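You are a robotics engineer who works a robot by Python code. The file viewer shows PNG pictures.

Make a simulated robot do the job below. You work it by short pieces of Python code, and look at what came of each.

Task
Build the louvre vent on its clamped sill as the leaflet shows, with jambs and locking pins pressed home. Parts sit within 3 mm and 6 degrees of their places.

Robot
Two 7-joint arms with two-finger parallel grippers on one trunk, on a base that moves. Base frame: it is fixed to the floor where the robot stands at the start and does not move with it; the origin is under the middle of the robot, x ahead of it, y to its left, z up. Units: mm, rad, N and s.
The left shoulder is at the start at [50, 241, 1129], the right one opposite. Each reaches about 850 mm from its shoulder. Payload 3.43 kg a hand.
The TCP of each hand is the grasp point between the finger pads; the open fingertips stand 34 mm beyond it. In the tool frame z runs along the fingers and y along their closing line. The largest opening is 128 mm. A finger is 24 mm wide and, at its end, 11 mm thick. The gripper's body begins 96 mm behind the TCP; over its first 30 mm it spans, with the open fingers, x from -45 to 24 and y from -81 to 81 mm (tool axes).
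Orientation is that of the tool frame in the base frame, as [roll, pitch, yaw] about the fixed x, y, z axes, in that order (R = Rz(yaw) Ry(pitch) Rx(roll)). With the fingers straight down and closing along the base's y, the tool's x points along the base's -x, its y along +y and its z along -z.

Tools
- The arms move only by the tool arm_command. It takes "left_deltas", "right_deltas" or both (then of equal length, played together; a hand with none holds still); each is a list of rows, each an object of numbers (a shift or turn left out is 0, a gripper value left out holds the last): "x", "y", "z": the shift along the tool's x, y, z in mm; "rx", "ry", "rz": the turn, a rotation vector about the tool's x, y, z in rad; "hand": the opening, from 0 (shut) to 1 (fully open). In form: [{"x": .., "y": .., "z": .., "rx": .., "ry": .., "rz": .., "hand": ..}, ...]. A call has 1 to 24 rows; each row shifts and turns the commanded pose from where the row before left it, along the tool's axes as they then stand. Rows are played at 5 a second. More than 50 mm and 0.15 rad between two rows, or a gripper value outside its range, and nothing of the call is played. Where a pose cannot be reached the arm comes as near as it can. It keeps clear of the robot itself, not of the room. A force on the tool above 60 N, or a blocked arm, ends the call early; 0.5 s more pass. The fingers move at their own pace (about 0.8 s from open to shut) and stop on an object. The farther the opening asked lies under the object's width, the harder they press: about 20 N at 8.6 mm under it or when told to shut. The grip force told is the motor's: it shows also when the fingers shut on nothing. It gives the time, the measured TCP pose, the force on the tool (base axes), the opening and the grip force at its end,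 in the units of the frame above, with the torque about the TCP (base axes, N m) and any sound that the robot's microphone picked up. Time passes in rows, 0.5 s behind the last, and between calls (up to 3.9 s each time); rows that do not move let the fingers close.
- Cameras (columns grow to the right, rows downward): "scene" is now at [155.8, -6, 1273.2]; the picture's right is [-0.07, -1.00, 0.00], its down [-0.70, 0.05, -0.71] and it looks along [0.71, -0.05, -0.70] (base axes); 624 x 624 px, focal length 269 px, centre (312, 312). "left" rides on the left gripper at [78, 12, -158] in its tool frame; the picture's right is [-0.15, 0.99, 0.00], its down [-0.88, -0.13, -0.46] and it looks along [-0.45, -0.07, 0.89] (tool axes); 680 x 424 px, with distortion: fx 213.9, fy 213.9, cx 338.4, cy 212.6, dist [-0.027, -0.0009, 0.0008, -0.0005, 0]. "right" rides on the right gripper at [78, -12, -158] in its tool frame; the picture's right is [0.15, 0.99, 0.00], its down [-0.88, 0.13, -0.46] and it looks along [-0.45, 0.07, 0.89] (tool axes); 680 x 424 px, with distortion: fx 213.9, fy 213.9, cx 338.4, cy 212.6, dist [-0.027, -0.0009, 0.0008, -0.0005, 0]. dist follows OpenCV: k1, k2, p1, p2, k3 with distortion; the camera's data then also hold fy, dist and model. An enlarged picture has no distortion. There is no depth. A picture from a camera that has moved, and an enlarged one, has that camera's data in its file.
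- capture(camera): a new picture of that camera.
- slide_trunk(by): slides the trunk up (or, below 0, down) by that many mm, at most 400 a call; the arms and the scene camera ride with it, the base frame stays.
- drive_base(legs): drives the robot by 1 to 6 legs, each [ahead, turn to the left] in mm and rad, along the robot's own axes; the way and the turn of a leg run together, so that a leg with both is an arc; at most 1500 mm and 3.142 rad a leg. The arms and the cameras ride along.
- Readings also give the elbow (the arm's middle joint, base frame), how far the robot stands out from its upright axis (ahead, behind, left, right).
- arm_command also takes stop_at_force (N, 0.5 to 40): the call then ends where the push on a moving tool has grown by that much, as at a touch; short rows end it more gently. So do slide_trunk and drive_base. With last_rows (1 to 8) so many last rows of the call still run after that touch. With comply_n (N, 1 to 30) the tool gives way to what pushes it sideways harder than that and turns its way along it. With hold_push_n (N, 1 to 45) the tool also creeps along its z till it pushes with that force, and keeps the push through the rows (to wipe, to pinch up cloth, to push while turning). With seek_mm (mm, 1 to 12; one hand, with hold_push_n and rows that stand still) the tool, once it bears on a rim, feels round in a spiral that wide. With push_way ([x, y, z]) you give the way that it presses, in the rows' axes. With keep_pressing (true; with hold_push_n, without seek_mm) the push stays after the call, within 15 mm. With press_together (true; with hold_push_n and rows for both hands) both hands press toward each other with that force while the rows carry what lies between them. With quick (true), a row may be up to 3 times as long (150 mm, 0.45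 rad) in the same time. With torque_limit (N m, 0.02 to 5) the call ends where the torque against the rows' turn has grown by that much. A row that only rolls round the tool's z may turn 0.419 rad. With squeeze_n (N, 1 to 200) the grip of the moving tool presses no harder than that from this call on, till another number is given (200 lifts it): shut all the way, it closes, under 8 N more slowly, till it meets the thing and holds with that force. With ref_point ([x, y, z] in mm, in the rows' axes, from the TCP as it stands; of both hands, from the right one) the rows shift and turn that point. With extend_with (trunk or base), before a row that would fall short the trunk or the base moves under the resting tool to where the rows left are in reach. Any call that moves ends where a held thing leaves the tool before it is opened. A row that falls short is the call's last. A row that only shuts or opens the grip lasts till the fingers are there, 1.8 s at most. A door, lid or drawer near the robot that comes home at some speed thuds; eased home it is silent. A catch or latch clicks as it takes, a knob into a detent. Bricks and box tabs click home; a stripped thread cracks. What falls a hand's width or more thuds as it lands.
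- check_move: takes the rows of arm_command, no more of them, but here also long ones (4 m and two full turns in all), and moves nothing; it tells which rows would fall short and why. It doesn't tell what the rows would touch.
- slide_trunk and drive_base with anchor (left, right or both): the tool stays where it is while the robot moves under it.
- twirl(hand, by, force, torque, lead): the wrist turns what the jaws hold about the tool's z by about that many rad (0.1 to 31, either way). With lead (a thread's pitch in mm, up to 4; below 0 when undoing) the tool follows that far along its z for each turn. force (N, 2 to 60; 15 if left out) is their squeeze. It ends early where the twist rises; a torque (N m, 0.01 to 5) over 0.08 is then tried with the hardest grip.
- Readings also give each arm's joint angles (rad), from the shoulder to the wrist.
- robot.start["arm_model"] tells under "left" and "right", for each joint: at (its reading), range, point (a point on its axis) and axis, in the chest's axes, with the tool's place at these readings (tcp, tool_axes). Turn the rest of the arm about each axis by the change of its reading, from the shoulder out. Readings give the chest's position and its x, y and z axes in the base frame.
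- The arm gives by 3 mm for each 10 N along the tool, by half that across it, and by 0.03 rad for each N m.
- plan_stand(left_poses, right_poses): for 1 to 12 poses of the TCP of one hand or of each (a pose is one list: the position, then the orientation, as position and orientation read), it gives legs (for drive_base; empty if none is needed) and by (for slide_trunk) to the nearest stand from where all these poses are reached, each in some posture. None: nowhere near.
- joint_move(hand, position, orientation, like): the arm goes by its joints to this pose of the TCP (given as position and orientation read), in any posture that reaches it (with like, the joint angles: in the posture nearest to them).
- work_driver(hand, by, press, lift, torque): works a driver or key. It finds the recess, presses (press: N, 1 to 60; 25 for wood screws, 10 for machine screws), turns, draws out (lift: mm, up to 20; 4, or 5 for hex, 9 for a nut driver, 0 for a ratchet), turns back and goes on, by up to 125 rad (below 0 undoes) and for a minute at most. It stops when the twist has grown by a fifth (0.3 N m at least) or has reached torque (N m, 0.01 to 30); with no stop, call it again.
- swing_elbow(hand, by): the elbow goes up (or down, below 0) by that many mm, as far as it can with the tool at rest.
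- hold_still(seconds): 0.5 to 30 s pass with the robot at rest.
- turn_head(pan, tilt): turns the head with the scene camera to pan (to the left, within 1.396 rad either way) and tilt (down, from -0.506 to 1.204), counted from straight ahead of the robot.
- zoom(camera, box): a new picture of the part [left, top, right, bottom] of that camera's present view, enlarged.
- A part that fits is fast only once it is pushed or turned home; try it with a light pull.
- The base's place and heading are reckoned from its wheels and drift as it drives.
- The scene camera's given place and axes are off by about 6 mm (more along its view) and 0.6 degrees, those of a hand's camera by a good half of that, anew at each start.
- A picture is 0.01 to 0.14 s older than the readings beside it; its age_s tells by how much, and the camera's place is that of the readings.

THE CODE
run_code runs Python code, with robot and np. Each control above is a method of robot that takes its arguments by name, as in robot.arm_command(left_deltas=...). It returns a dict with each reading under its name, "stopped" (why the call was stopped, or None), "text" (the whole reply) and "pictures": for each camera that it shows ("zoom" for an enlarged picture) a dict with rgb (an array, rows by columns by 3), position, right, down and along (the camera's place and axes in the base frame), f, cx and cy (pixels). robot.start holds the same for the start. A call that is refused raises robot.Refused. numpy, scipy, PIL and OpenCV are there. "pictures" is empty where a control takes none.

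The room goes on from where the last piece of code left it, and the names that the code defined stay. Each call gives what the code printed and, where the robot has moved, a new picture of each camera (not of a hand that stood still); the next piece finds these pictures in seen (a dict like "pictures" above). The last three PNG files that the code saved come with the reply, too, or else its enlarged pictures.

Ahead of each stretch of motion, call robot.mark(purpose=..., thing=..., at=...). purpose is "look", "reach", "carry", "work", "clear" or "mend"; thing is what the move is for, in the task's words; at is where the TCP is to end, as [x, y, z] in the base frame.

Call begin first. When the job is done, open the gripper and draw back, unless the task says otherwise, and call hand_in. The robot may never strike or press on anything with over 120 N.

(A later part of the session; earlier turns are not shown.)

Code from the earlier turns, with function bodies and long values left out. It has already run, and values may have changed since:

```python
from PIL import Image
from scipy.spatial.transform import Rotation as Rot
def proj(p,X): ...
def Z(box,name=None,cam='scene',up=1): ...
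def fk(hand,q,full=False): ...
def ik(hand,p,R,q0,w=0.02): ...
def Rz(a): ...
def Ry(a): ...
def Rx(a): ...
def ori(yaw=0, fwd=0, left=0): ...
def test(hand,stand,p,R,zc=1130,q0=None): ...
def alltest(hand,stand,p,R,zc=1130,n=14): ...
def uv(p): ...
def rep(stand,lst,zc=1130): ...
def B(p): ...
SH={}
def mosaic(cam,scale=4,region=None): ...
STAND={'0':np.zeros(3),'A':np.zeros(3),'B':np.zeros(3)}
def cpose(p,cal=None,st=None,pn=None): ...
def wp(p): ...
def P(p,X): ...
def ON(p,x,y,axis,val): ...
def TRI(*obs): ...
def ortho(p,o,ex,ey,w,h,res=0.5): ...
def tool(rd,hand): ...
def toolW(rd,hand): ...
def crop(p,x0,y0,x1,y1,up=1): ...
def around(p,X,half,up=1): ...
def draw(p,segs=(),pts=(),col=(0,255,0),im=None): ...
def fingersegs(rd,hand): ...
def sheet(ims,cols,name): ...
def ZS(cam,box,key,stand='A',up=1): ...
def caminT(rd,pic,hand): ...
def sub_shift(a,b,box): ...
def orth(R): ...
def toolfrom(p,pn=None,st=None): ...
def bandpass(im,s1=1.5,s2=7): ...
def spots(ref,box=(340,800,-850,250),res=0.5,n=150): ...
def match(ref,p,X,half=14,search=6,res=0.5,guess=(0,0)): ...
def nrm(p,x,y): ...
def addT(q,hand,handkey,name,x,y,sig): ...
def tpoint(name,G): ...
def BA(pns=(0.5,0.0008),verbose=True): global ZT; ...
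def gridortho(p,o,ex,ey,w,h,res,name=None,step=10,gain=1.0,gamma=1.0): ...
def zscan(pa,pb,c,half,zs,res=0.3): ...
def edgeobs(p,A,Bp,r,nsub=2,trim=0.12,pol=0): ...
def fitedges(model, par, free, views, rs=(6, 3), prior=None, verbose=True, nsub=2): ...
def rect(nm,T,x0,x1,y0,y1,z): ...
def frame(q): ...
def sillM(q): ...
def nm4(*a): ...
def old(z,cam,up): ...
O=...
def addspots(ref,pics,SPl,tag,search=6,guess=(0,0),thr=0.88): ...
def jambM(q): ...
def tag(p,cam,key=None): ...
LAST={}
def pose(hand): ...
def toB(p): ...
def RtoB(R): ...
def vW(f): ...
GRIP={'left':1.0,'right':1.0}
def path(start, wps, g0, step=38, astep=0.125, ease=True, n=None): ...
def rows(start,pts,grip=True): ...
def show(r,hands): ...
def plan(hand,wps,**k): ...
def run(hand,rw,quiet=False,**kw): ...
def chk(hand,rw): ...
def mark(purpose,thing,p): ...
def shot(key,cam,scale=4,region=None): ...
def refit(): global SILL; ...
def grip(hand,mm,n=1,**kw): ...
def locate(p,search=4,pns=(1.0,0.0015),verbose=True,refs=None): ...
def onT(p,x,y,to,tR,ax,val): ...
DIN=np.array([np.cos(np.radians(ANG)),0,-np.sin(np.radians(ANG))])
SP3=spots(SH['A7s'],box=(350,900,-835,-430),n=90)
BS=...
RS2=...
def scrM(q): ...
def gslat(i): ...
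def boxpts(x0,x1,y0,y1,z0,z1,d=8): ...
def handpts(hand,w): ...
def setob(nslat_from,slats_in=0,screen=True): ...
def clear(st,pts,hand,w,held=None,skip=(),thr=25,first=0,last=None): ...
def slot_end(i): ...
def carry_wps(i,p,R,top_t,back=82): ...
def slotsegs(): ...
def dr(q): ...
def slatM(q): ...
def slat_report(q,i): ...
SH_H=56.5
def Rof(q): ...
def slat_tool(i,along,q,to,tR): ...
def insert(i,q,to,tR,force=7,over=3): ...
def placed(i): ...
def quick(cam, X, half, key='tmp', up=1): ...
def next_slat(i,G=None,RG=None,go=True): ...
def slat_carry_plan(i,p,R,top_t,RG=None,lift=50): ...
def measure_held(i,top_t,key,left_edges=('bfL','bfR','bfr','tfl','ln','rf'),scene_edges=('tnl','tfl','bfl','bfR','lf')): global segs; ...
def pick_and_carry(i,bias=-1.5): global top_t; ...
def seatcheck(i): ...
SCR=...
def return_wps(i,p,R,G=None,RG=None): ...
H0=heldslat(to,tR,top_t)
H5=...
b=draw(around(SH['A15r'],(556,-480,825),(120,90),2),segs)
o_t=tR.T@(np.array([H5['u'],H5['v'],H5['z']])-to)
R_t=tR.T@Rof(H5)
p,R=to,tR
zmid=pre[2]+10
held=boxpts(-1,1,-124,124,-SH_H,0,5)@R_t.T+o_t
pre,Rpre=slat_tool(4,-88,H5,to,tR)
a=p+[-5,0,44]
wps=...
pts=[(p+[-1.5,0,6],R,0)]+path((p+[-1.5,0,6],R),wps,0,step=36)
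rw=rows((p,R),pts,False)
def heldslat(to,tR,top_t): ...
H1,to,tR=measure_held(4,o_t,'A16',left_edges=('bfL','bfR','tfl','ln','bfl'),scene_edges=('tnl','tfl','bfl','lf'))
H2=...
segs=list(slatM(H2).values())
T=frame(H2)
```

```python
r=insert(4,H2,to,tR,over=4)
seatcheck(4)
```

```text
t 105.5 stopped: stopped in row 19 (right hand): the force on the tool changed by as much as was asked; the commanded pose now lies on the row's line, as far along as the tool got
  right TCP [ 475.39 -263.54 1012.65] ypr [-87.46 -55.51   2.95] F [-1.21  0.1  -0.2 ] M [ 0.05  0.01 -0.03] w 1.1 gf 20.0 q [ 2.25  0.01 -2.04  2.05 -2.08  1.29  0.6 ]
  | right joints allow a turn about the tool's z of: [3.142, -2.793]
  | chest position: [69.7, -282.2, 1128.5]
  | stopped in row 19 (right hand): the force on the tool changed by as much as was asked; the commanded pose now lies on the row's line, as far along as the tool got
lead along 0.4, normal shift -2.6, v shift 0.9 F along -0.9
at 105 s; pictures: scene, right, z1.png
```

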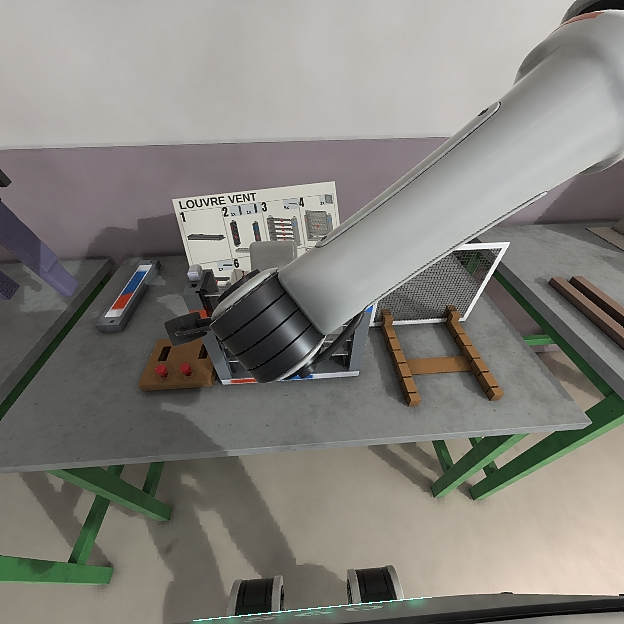

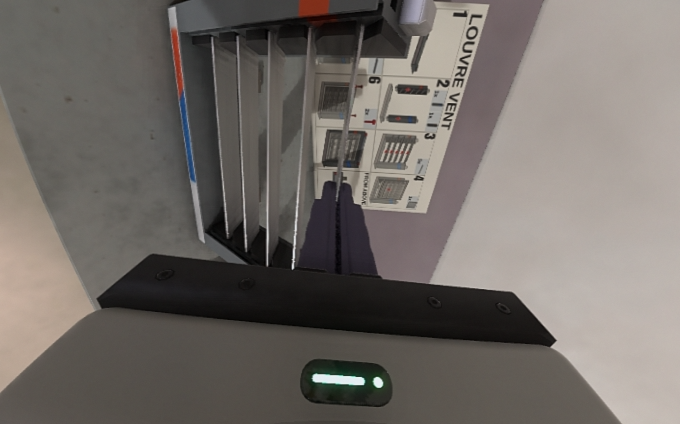

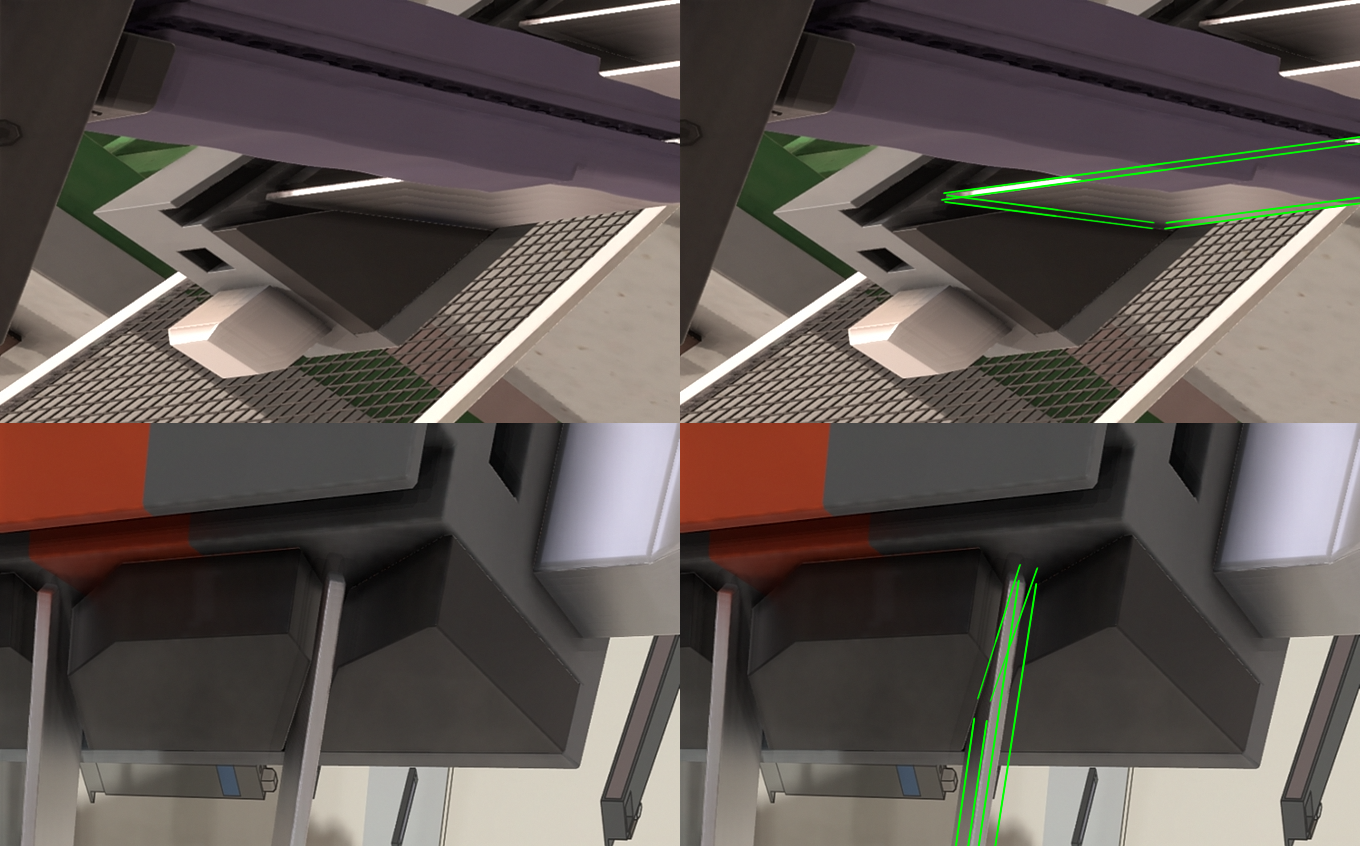

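```python
qa=around(SH['A7s'],(800,190,785),(170,170),2.6); qb=around(SH['A4l'],(740,190,785),(130,170),2.6)
sheet([qa['rgb'],qb['rgb']],2,'z1.png')
ims=[gridortho(p,(960,260,786),(0,-1,0),(-1,0,0),130,350,0.36,step=20) for p in (SH['A7s'],SH['A4l'],O['s3'])]
sheet(ims,3,'z2.png')
```

```text
at 105 s; pictures: z1.png, z2.png
```

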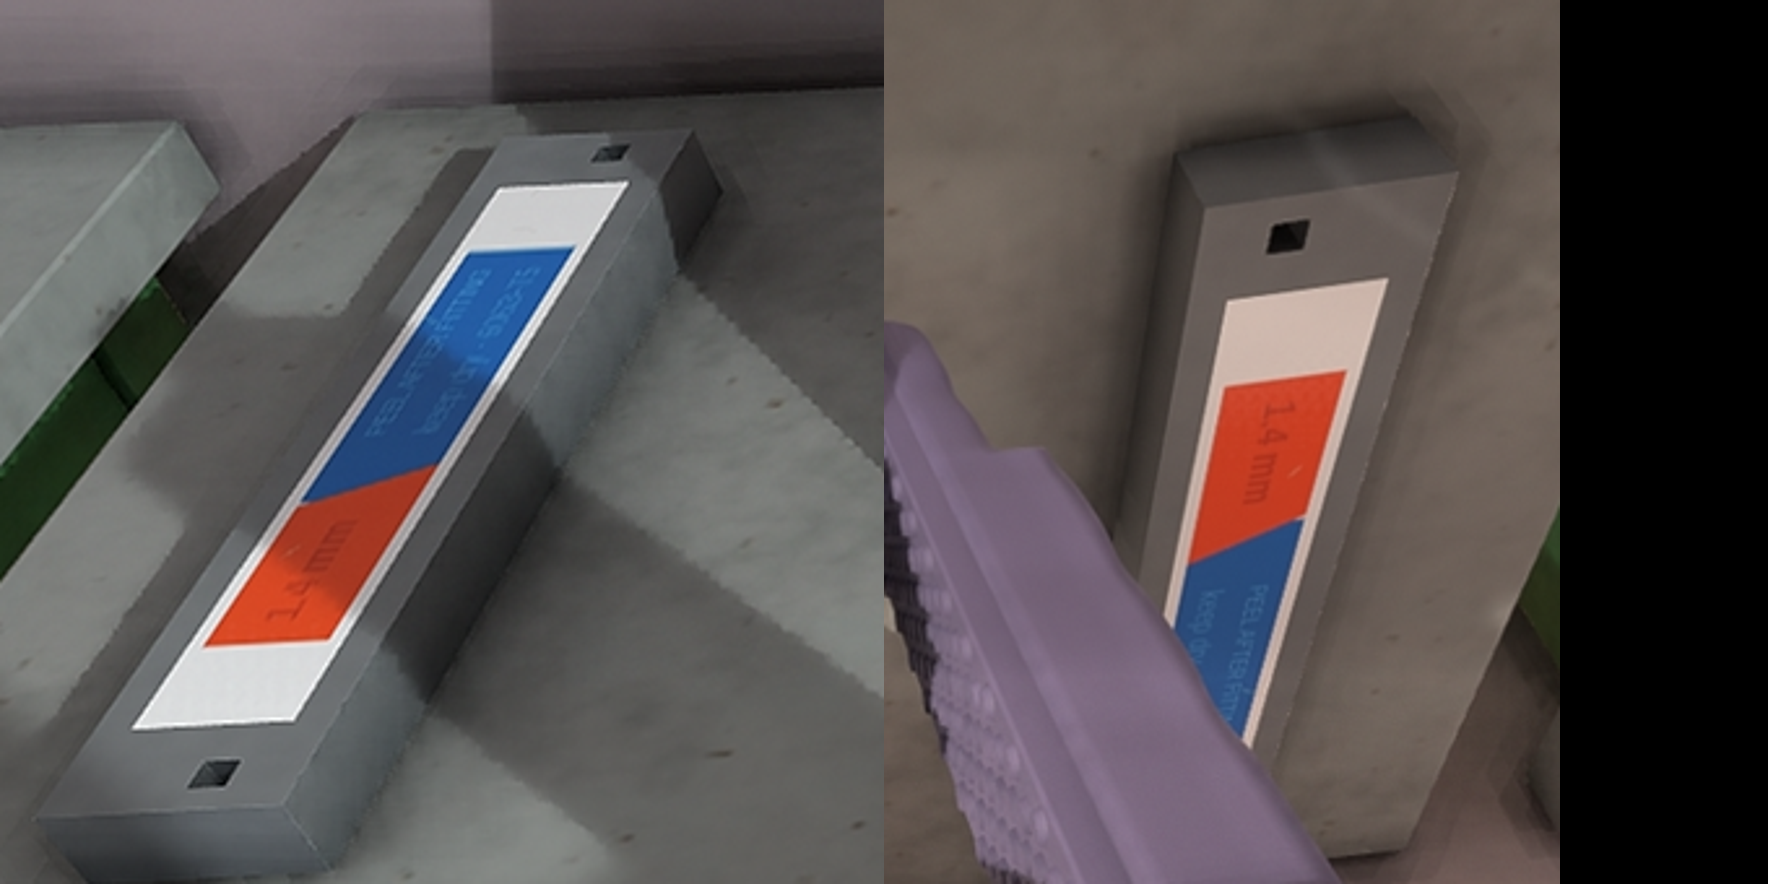

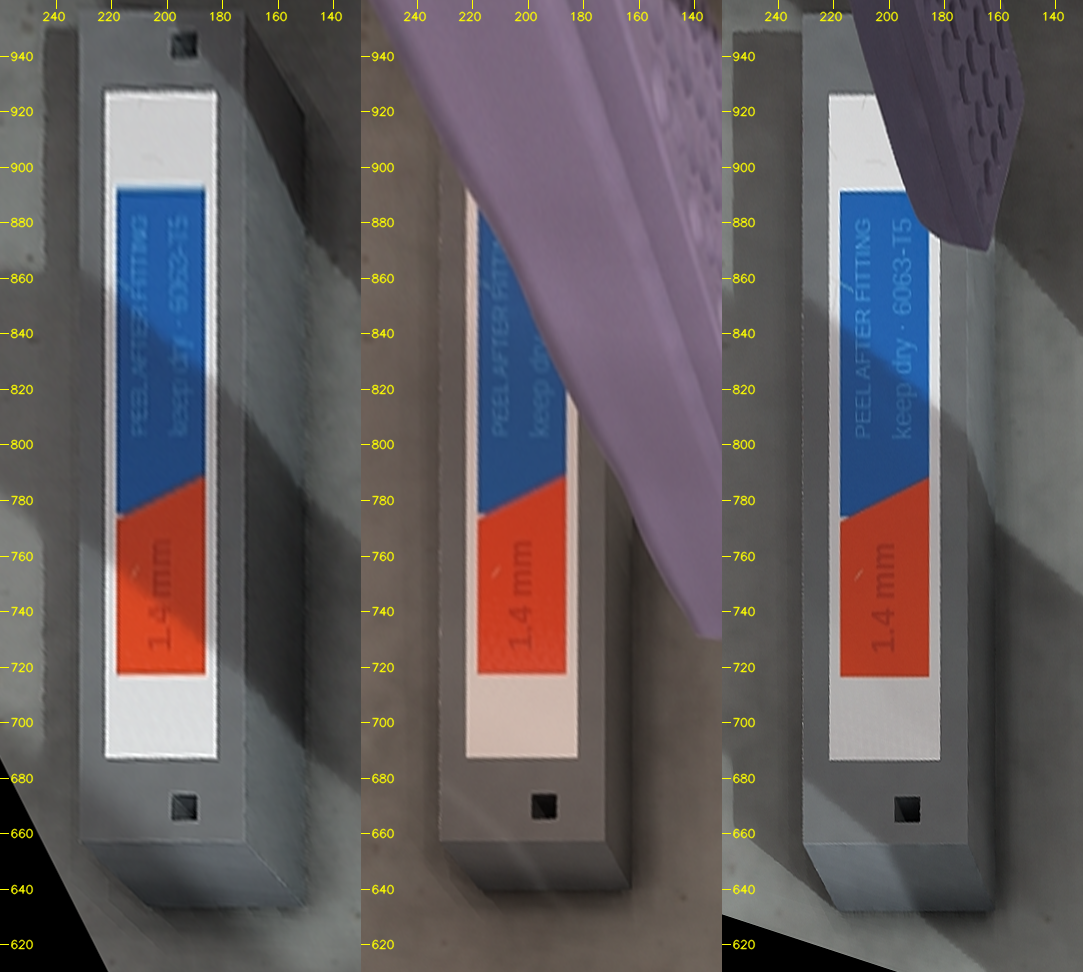

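```python
STB=(113,-290.6,-0.1)
for zc in (1225,1130):
    rep(STB,[('right','screen pick',(613,-593,1021),ori(-90)),('right','screen hi',(481.6,-264,1282),ori(-90),[2.3,.1,-1.7,1.3,-.8,1.7,-.4]),('right','screen lo',(481.6,-264,1042),ori(-90),[2.,.1,-1.7,1.6,-1.2,1.5,-.2])],zc)
for zc in (1130,1090):
  for th in (30,36):
    rep(STB,[('left','head pick',(792,202,798),ori(180,th),[1.3,.6,-1.7,.8,-1.6,.8,0]),('left','head lift',(760,190,900),ori(180,th),[1.3,.6,-1.7,.8,-1.6,.8,0]),
    ('left','head put',(506,-250,1085),Rz(-90)@ori(180,th),[1.7,.3,-1.4,1.6,-1.3,1.3,0])],zc)
rep(STB,[('left','pin pick %d'%y,(493,-45,830),ori(y),[1.5,1,-1.7,2,-1.7,1.4,-2.2+np.radians(y)]) for y in (0,90)]+[('left','pin L %d'%y,(498,-127,1110),ori(y),[2.2,.6,-1.7,1.8,-1,1.6,-2+np.radians(y)]) for y in (0,90)]+[('left','pin R %d'%y,(498,-401,1110),ori(y),[2.2,-.1,-1.7,1.2,-1,1.6,-1.9+np.radians(y)]) for y in (0,90)],1130)
```

```text
stand (113, -290.6, -0.1) 1225
  screen pick    [ 1.78  0.9  -1.76  1.59 -1.44  1.54 -0.9 ] 0.0 0.0 0.47 [ 253. -473.   39.  500. -301.   32.]
  screen hi      [ 2.4   0.08 -1.69  1.3  -0.76  1.74 -0.33] 0.0 0.0 0.26 [ 262. -246.  227.  369.   27.  293.]
  screen lo      [ 1.91  0.15 -1.75  1.76 -1.26  1.39 -0.02] 0.0 0.0 0.55 [ 343. -268.  100.  369.   27.   53.]
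stand (113, -290.6, -0.1) 1130
  screen pick    [ 2.03  0.85 -1.84  1.51 -1.28  1.67 -0.94] 0.0 0.0 0.34 [ 248. -462.   92.  500. -301.  127.]
  screen hi      [ 2.53 -0.07 -1.74  0.88 -0.65  1.99 -0.51] 0.0 0.0 0.02 [ 228. -201.  251.  368.   27.  388.]
  screen lo      [ 2.13  0.15 -1.71  1.66 -1.02  1.49 -0.13] 0.0 0.0 0.52 [ 314. -268.  162.  369.   27.  148.]
stand (113, -290.6, -0.1) 1130
  head pick      [ 1.25  0.81 -1.39  0.74 -1.63  0.86 -0.1 ] 0.0 0.0 0.7 [ 269.  451.  -68.  560.  494. -128.]
  head lift      [ 1.42  1.02 -1.41  1.14 -1.72  1.05  0.13] 0.0 0.0 0.96 [228. 495. -23. 528. 482. -26.]
  head put       [ 1.9   0.71 -1.44  1.9  -1.05  1.31 -0.32] 0.0 0.0 0.61 [283. 429.  83. 393. 159. 159.]
stand (113, -290.6, -0.1) 1130
  head pick      [ 1.2   0.89 -1.37  0.88 -1.68  0.72 -0.02] 0.0 0.0 0.85 [ 248.  469.  -73.  539.  494. -141.]
  head lift      [ 1.35  1.09 -1.36  1.25 -1.78  0.93  0.19] 0.0 0.0 1.08 [208. 507. -31. 507. 482. -39.]
  head put       [ 1.82  0.78 -1.38  1.94 -1.05  1.24 -0.35] 0.0 0.0 0.57 [277. 444.  61. 393. 180. 146.]
stand (113, -290.6, -0.1) 1090
  head pick      [ 1.33  0.85 -1.4   0.81 -1.65  0.93 -0.05] 0.0 0.0 0.78 [264. 461. -50. 560. 494. -88.]
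  head lift      [ 1.52  1.02 -1.43  1.14 -1.7   1.13  0.13] 0.0 0.0 0.88 [229. 495.  -7. 528. 482.  14.]
  head put       [ 1.99  0.68 -1.44  1.82 -0.97  1.36 -0.33] 0.0 0.0 0.64 [280. 422. 106. 393. 159. 199.]
stand (113, -290.6, -0.1) 1090
  head pick      [ 1.27  0.93 -1.37  0.96 -1.7   0.8   0.02] 0.0 0.0 0.92 [ 243.  478.  -56.  539.  494. -101.]
  head lift      [ 1.45  1.1  -1.38  1.26 -1.76  1.01  0.18] 0.0 0.0 0.99 [208. 508. -16. 507. 482.   1.]
  head put       [ 1.91  0.75 -1.38  1.87 -0.97  1.3  -0.35] 0.0 0.0 0.64 [275. 437.  84. 393. 180. 186.]
stand (113, -290.6, -0.1) 1130
  pin pick 0     [ 1.48  1.04 -1.69  2.11 -1.71  1.43 -2.06] 0.0 0.0 0.4 [223. 499. -18. 380. 246. -64.]
  pin pick 90    [ 1.47  1.04 -1.68  2.11 -1.71  1.43 -0.49] 0.0 0.0 0.4 [223. 499. -20. 380. 246. -64.]
  pin L 0        [ 2.28  0.69 -1.74  1.82 -0.98  1.72 -2.01] 0.0 0.0 0.29 [243. 424. 160. 385. 164. 216.]
  pin L 90       [ 2.3   0.69 -1.77  1.82 -0.96  1.7  -0.45] 0.0 0.0 0.3 [240. 423. 165. 385. 164. 216.]
  pin R 0        [ 2.21 -0.15 -1.67  1.17 -0.91  1.65 -1.82] 0.0 0.0 0.25 [ 294.  175.  180.  385. -110.  216.]
  pin R 90       [ 2.22 -0.15 -1.68  1.17 -0.9   1.64 -0.26] 0.0 0.0 0.25 [ 292.  174.  182.  385. -110.  216.]
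at 105 s; pictures: none, as the robot has not moved
```

```python
p,R=pose('right'); mark('clear','slat',p-DIN*62)
run('right',[{'hand':18/128}],quiet=True); p,R=pose('right')
RS_=ori(-90+SCR['yaw'],1.1); A_=np.array([SCR['u']-110,SCR['v'],1076.])
wps=[(p-DIN*62,R,None,30),(np.array([425,-470,1085.]),ori(-90,22),24,70),(A_,RS_,30)]
pts=path((p,R),wps,GRIP['right'],step=42); setob(5); clear((p,R),pts,'right',24); rw=rows((p,R),pts); chk('right',rw)
mark('reach','screen',[SCR['u'],SCR['v'],1021]); r=run('right',rw)
shot('A17s','scene',5,(170,235,540,440)); locate(SH['A17s'])
q=around(SH['A17s'],(500,-264,915),(430,360),1.3); Image.fromarray(draw(q,[s for i in range(5) for k,s in slatM(placed(i)).items() if k in('tn','tf','bf')])).save('z1.png')
```

```text
clear: {}
12 rows: every row is in reach
t 109.3 stopped: None
  right TCP [ 504.55 -592.33 1078.54] ypr [-89.37  -1.19   0.12] F [ 0.75  0.53 -0.5 ] M [ 0.01 -0.   -0.02] w 29.4 gf 0.1 q [ 2.2   0.78 -1.95  1.41 -1.17  1.7  -1.01]
  | right joints allow a turn about the tool's z of: [4.189, -1.92]
  | chest position: [68.1, -281.8, 1129.2]
A17s 81 spots, pn [-0.09  0.16  0.15] [ 0.03  0.02 -0.13] med res 0.06
at 109 s; pictures: scene, right, z1.png
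```

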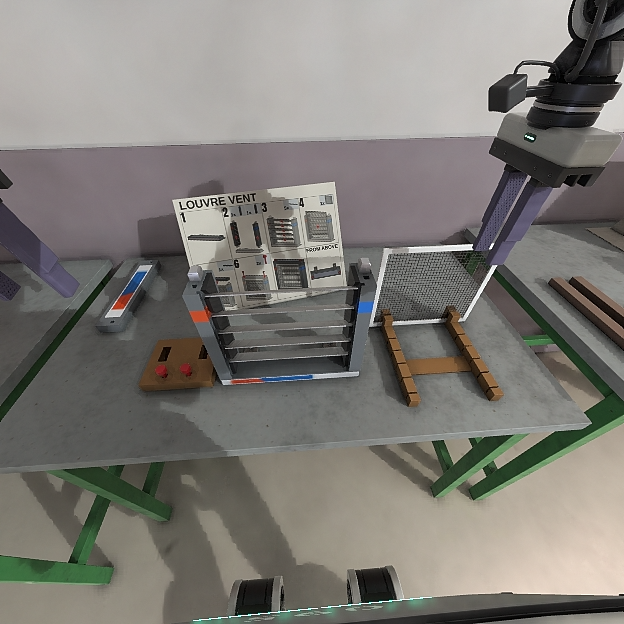

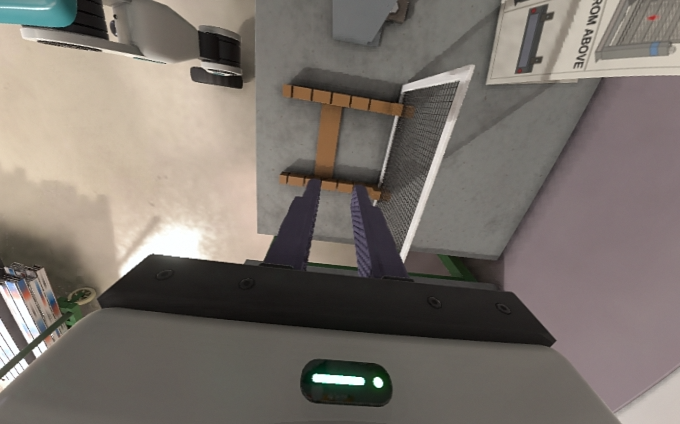

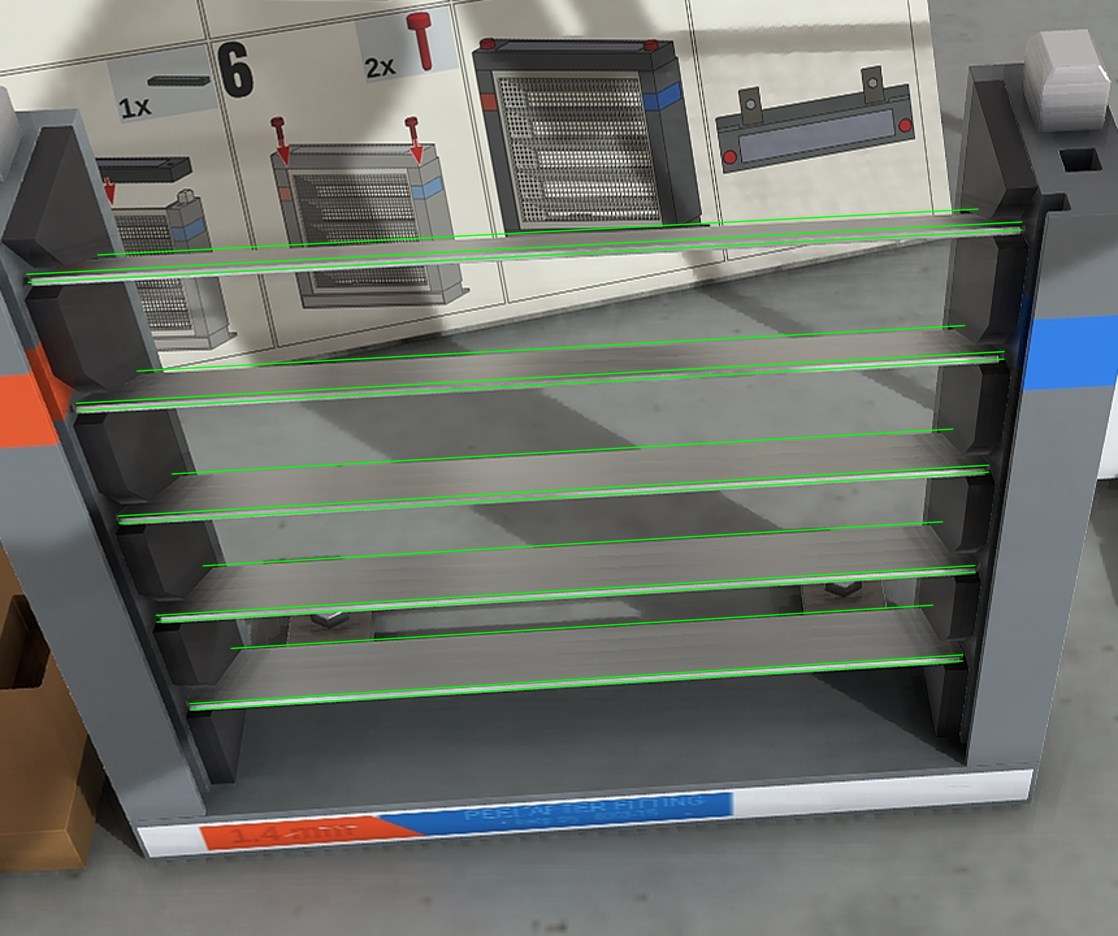

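```python
shot('A17l','left',5,(30,130,300,300)); locate(SH['A17l']); shot('A17r','right',3,(0,0,560,290)); locate(SH['A17r'])
a=gridortho(SH['A17l'],(470,BS['v']+12.35+8.2,1030),(1,0,0),(0,0,-1),80,250,0.25,gamma=0.6)
b=gridortho(SH['A17s'],(470,BS['v']+12.35+8.2,1030),(1,0,0),(0,0,-1),80,250,0.25,gamma=0.6)
c=gridortho(SH['A17s'],(470,RS2['v']-12.35-8.2,1030),(1,0,0),(0,0,-1),80,250,0.25,gamma=0.6)
sheet([a,b,c],3,'z1.png')
q=around(SH['A17l'],(500,-300,915),(420,300),1.4); Image.fromarray(draw(q,[s for i in range(5) for k,s in slatM(placed(i)).items() if k in('tf','bf')])).save('z2.png')
Image.fromarray(draw(crop(SH['A17r'],0,0,SH['A17r']['rgb'].shape[1],900,0.8),scrM(SCR).values())).save('z3.png')
```

```text
A17l 21 spots, pn [-0.35 -0.25 -1.11] [-0.06 -0.17 -0.28] med res 0.05
A17r 30 spots, pn [ 0.37  0.54 -0.89] [-0.6   2.99  0.87] med res 0.17
at 109 s; pictures: z1.png, z2.png, z3.png
```

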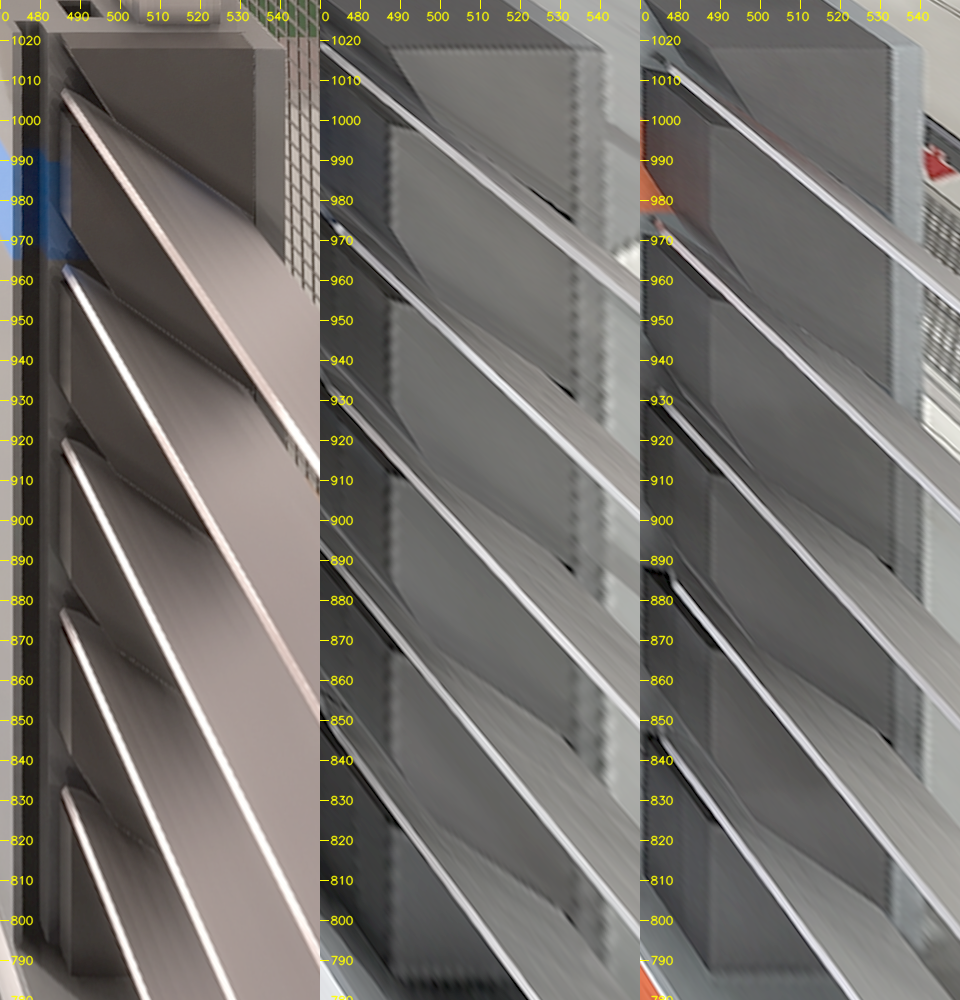

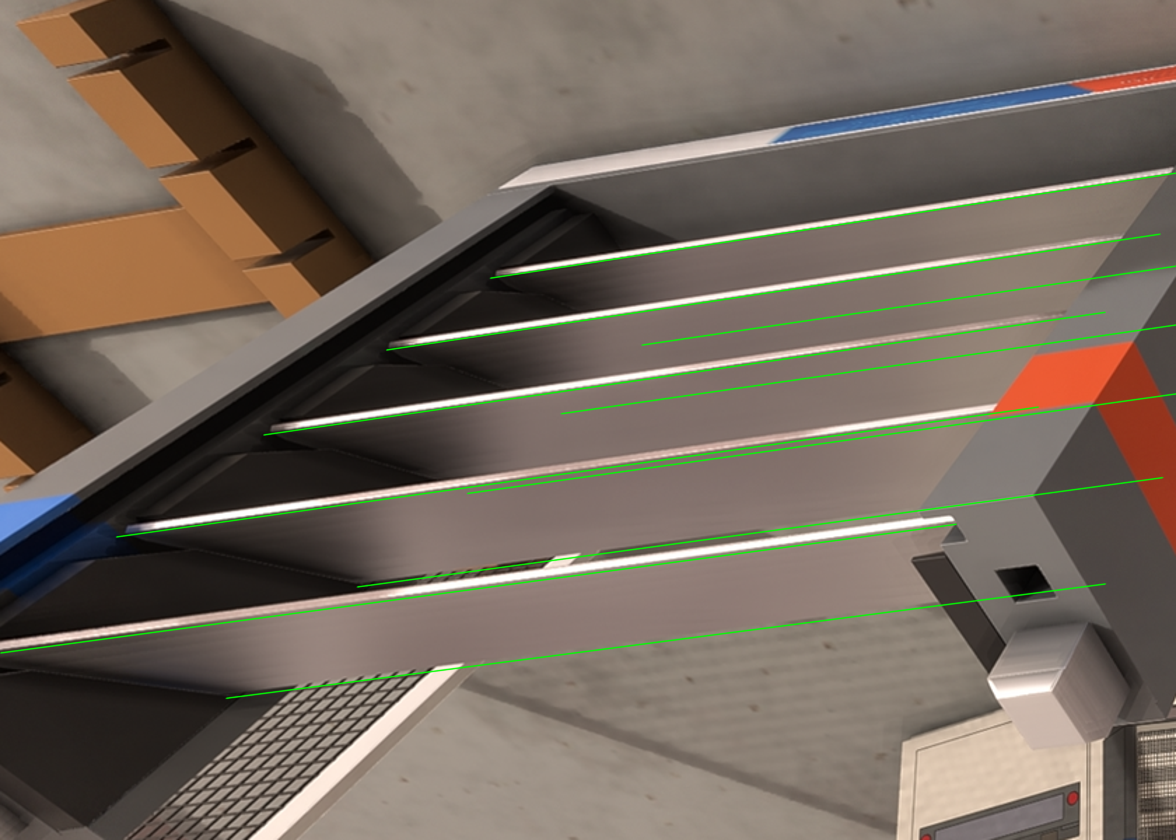

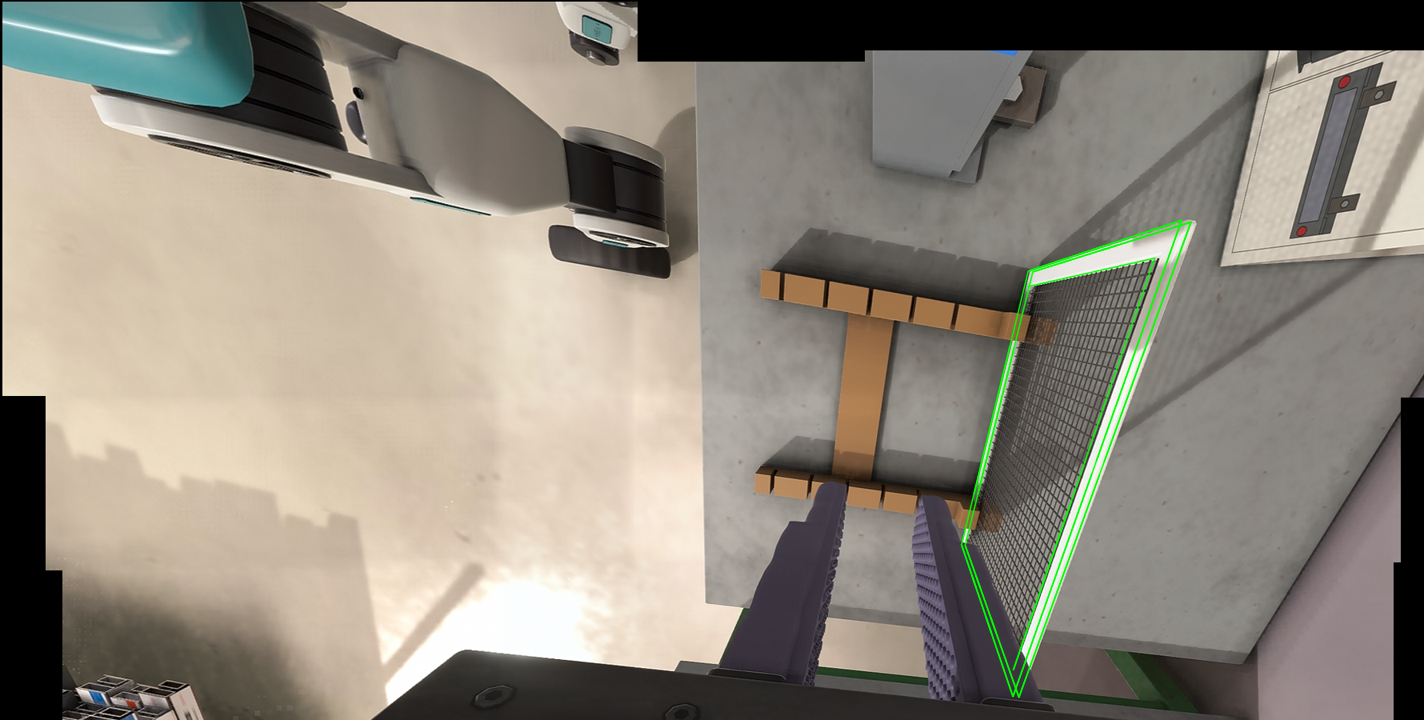

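```python
mark('reach','screen',[SCR['u'],SCR['v'],1021])
r=robot.drive_base(legs=[[109,0]]); LAST['r']=r; show(r,['left','right']); print(r['robot x, y, heading'],r['trunk travel left (down, up)'])
CUR='B'; STAND['B']=np.zeros(3)
shot('B0s','scene',4,(40,230,600,530)); shot('B0r','right',3,(110,0,560,290)); shot('B0l','left',3,(0,20,520,300))
for k in ('B0s','B0r','B0l'): locate(SH[k],search=10,pns=(5,0.01))
```

```text
t 110.8 stopped: None
  left TCP [ 547.     42.13 1093.49] ypr [  0.07 -10.18  -0.07] F [ 0.24  0.15 -0.3 ] M [-0.   -0.02  0.01] w 64.2 gf 0.2 q [ 1.98  1.1  -1.44  1.8  -1.39  1.87 -2.41]
  right TCP [ 611.43 -591.87 1076.66] ypr [-89.37  -1.13   0.09] F [ 0.9  -0.53  0.5 ] M [-0.03  0.04  0.01] w 29.4 gf 0.1 q [ 2.2   0.78 -1.95  1.41 -1.17  1.7  -1.01]
  | chest position: [172.0, -255.0, 1129.0]
[171.0, -255.0, 0.247] [-301.0, 100.0]
B0s 102 spots, pn [ 1.04 -0.31  0.26] [-0.01  0.11 -0.76] med res 0.09
B0r 36 spots, pn [-0.05  1.12  0.16] [-3.64 -1.57  1.45] med res 0.18
B0l 83 spots, pn [ 1.16 -1.32  0.87] [-1.07  0.48 -1.44] med res 0.09
at 111 s; pictures: scene, right, left, 567_zoom.png, 568_zoom.png, 569_zoom.png
```

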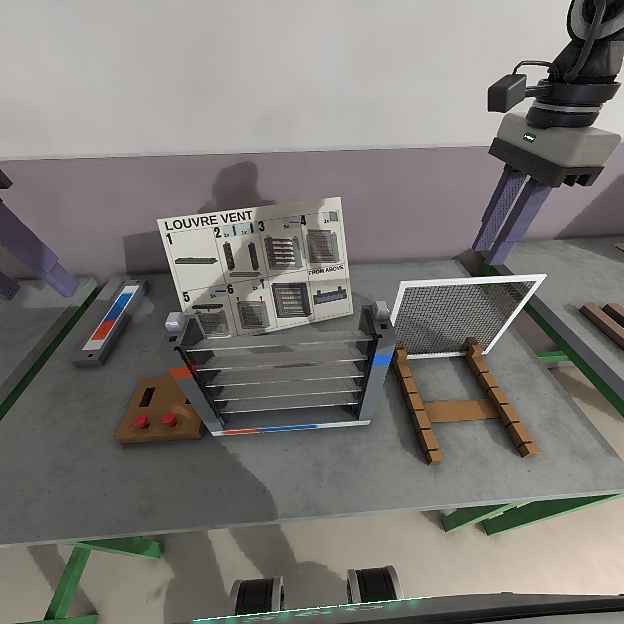

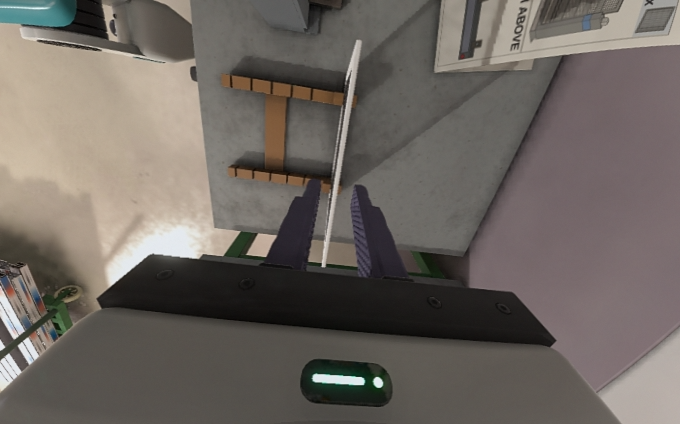

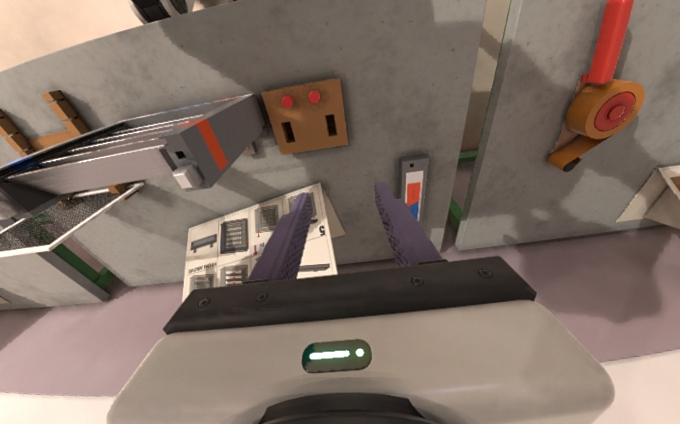

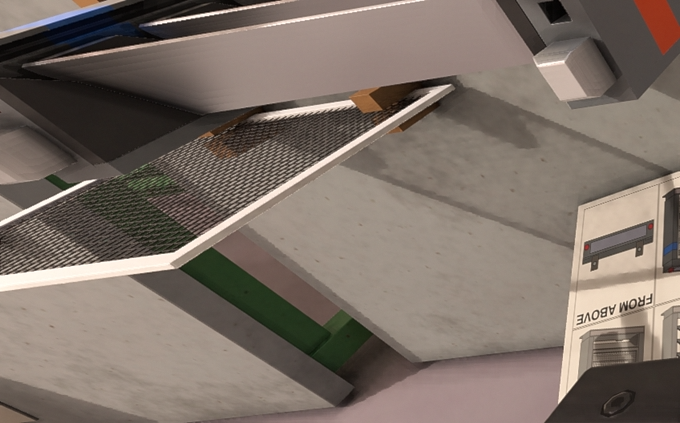

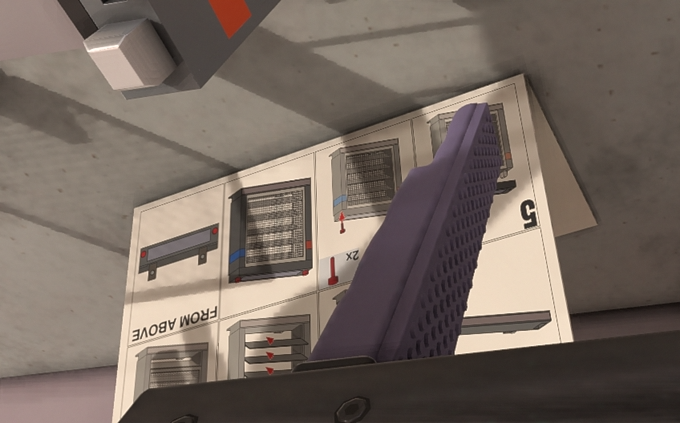

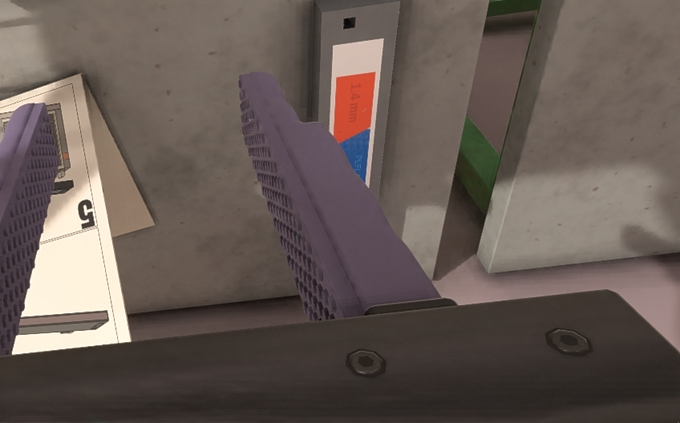

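```python
STAND['B']=np.array([1.16,-0.57,-0.0007])
locate(SH['B0s'])
SP4=spots(SH['B0s'],box=(345,980,-835,300),n=260); SP4=[x for x in SP4 if not(x[0]>690 and -450<x[1]<10) and not (x[0]>620 and -900<x[1]<-440 and x[0]<1000 and abs(x[1])>0 and x[1]<-460)]
print(len(SP4)); REF=[(SH['B0s'],SP4),(SH['A7s'],SP3)]
for k in ('B0r','B0l'): locate(SH[k])
SCR2=fitedges(scrM,SCR,['u','v','z','yaw','pit','L','H','t'],[(SH['B0s'],['tf','lfu','rnu','rnm','rnw','bnm']),(SH['B0r'],['tfl','tfr','lnu']),(SH['B0l'],['tfl','lfu','lfm','lnu','lnm'])],rs=(6,3,2),prior=dict(yaw=1,pit=2,t=.5))
segs=list(scrM(SCR2).values()); T=frame(SCR2)
ims=[draw(around(SH['B0s'],T(0,y,z),50,4),segs) for y,z in ((128,0),(-128,0),(-128,-230))]+[draw(around(SH['B0r'],T(0,120,0),50,4),segs)]+[draw(around(SH['B0l'],T(0,128,z),50,4),segs) for z in (0,-230)]
sheet(ims,3,'z1.png')
```

```text
B0s 105 spots, pn [-0.05  0.16  0.26] [0.   0.13 0.05] med res 0.07
219
B0r 47 spots, pn [-0.46  0.46  0.98] [-0.71 -0.92  1.35] med res 0.10
B0l 82 spots, pn [-0.2  -0.67  0.93] [-1.15  0.47 -0.6 ] med res 0.08
u 611.11±0.16, v -591.43±0.25, z 1000.59±0.23, yaw 0.11±0.08, pit -1.11±0.08, L 253.92±0.56, H 228.44±0.58, t 4.01±0.15 | n 24 med 0.05
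   out: []
at 111 s; pictures: z1.png
```

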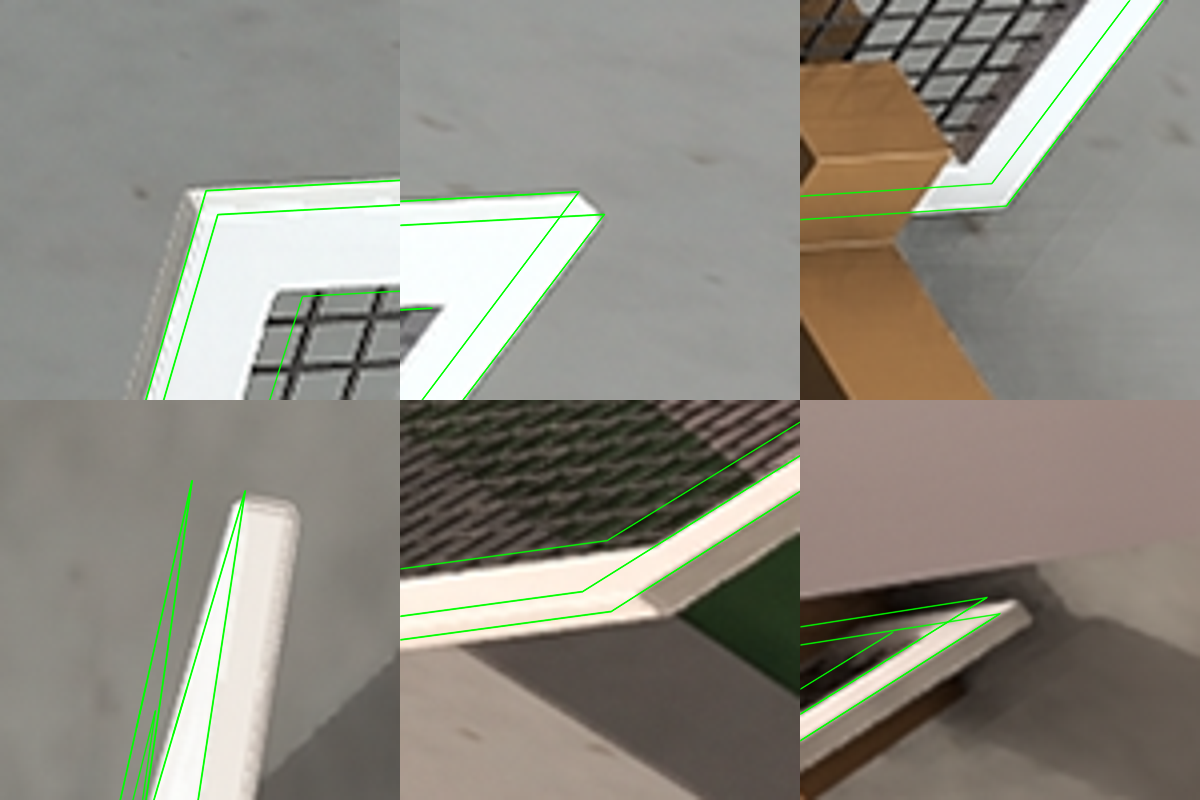

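```python
c0=around(SH['B0s'],T(0,128,0),50,4); c3=around(SH['B0r'],T(0,120,0),50,4); c4=around(SH['B0l'],T(0,128,0),50,4); c5=around(SH['B0l'],T(0,128,-230),50,4); c1=around(SH['B0s'],T(0,-128,0),50,4)
print(TRI((c0,188,190),(c3,299,103),(c4,268,216)),TRI((c0,200,216),(c3,234,94),(c4,238,192)))
S0_=dict(SCR,u=615.2,v=-593.3,z=998,pit=-1.0,t=5,L=258,H=231,yaw=0.1)
SCR2=fitedges(scrM,S0_,['u','v','z','yaw','pit','L','H','t'],[(SH['B0s'],['tf','lfu','lnu','rnu','rnm','rnw','bnm']),(SH['B0r'],['tfl','tfr','lnu']),(SH['B0l'],['tfl','lfu','lfm','lfw','lnu','lnm','lnw'])],rs=(2.5,2),prior=dict(yaw=1,pit=2,t=.5))
segs=list(scrM(SCR2).values()); T=frame(SCR2)
ims=[draw(around(SH['B0s'],T(0,y,z),50,4),segs) for y,z in ((128,0),(-128,0),(-128,-230))]+[draw(around(SH['B0r'],T(0,120,0),50,4),segs)]+[draw(around(SH['B0l'],T(0,128,z),50,4),segs) for z in (0,-230)]
sheet(ims,3,'z1.png')
ims=[gridortho(p,(545,v+20,1017.8),(0,-1,0),(-1,0,0),40,75,0.125,step=5,gamma=0.8) for p,v in ((SH['B0s'],-130),(SH['B0l'],-130),(SH['B0s'],-397))]
sheet(ims,3,'z2.png')
```

```text
(array([ 617.13, -464.16,  997.65]), [0.4, 0.3, 0.1]) (array([ 612.44, -464.17,  997.45]), [0.3, 0.2, 0.2])
u 614.79±0.14, v -593.17±0.23, z 997.28±0.20, yaw -0.07±0.07, pit -1.20±0.05, L 257.90±0.46, H 230.47±0.47, t 4.80±0.13 | n 34 med 0.06
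   out: [('B0s', 'lfu', 0.9), ('B0l', 'lfu', 0.6), ('B0l', 'lfm', 0.6)]
at 111 s; pictures: z1.png, z2.png
```

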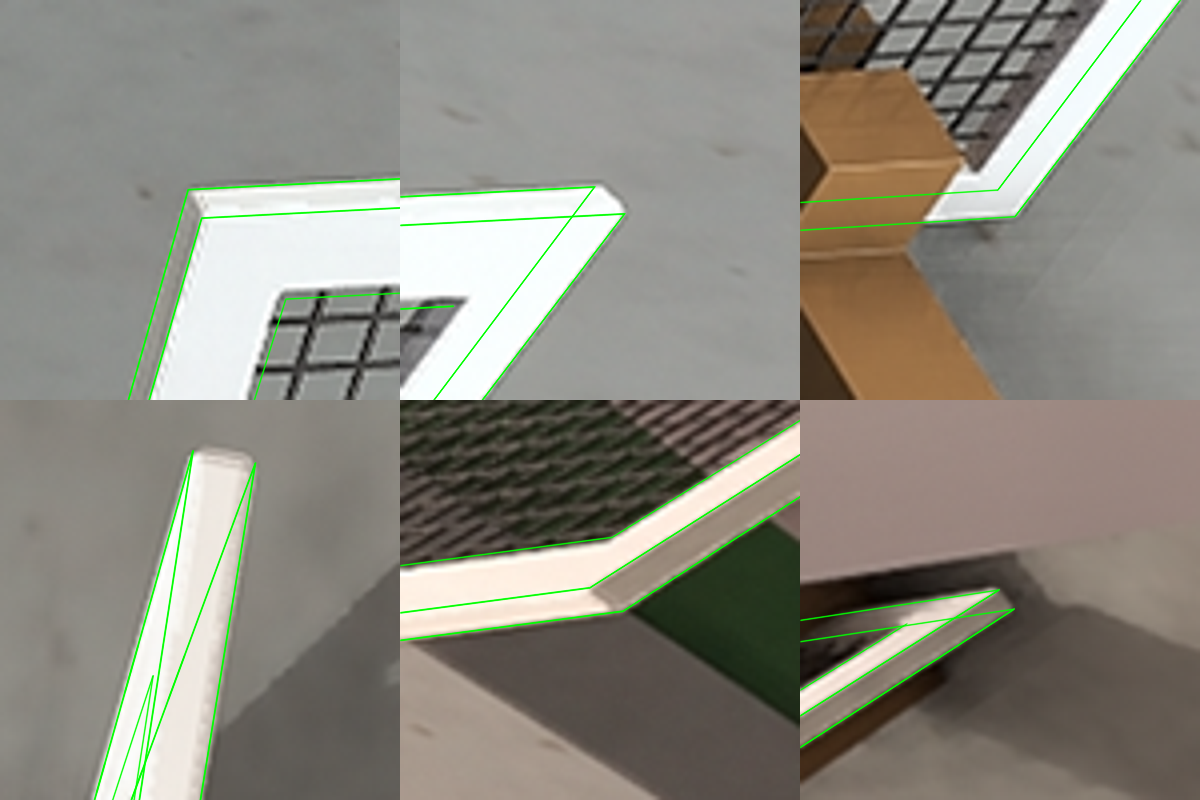

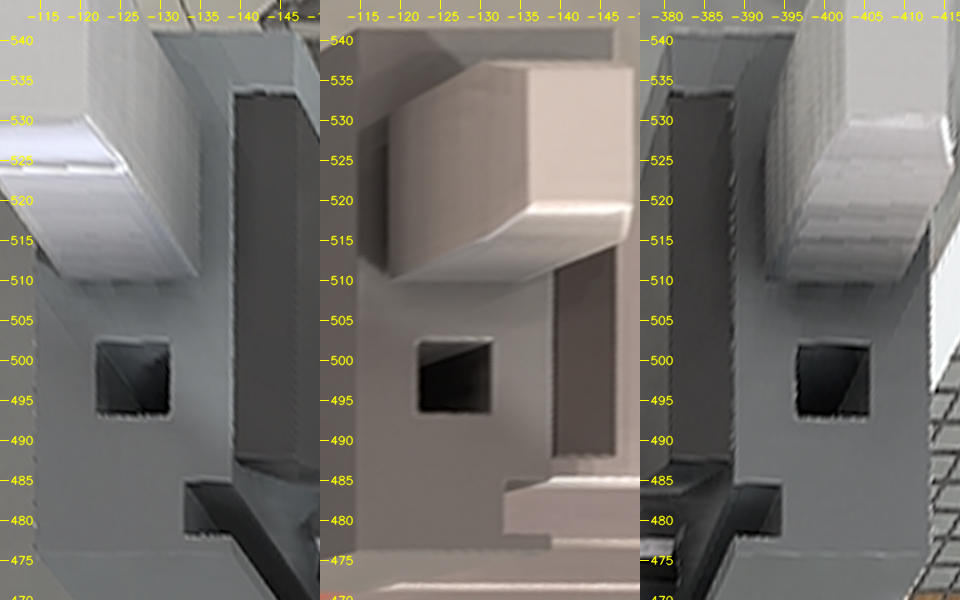

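```python
SCR=dict(SCR2,t=5.0,b=11.3)
RG=ori(-90.05,1.2); GS=np.array([SCR['u'],SCR['v'],SCR['z']])+RG[:,2]*(12.5-33.8)
st=toolfrom(SH['B0r']); print(st[0],GS)
pts=path(st,[(GS+[-0.4,0,28],RG,18,8),(GS,RG,18)],GRIP['right'],step=18); rw=rows(st,pts)
r=run('right',rw)
shot('B1r','right',4,(250,0,450,270)); locate(SH['B1r']); print(toolfrom(SH['B1r'])[0])
```

```text
[ 612.06 -592.43 1077.72] [ 614.34 -593.17 1018.58]
t 112.5 stopped: None
  right TCP [ 615.28 -593.05 1017.57] ypr [-89.96  -1.22  -0.05] F [0.78 0.22 1.  ] M [0.01 0.04 0.  ] w 18.4 gf 0.0 q [ 2.11  0.83 -1.97  1.5  -1.23  1.59 -0.97]
  | right joints allow a turn about the tool's z of: [4.014, -2.094]
  | chest position: [172.2, -255.0, 1129.0]
B1r 14 spots, pn [-0.58 -0.08  1.04] [0.1  0.89 1.5 ] med res 0.07
[ 614.68 -592.91 1018.57]
at 112 s; pictures: scene, right, 576_zoom.png, 577_zoom.png, 578_zoom.png
```

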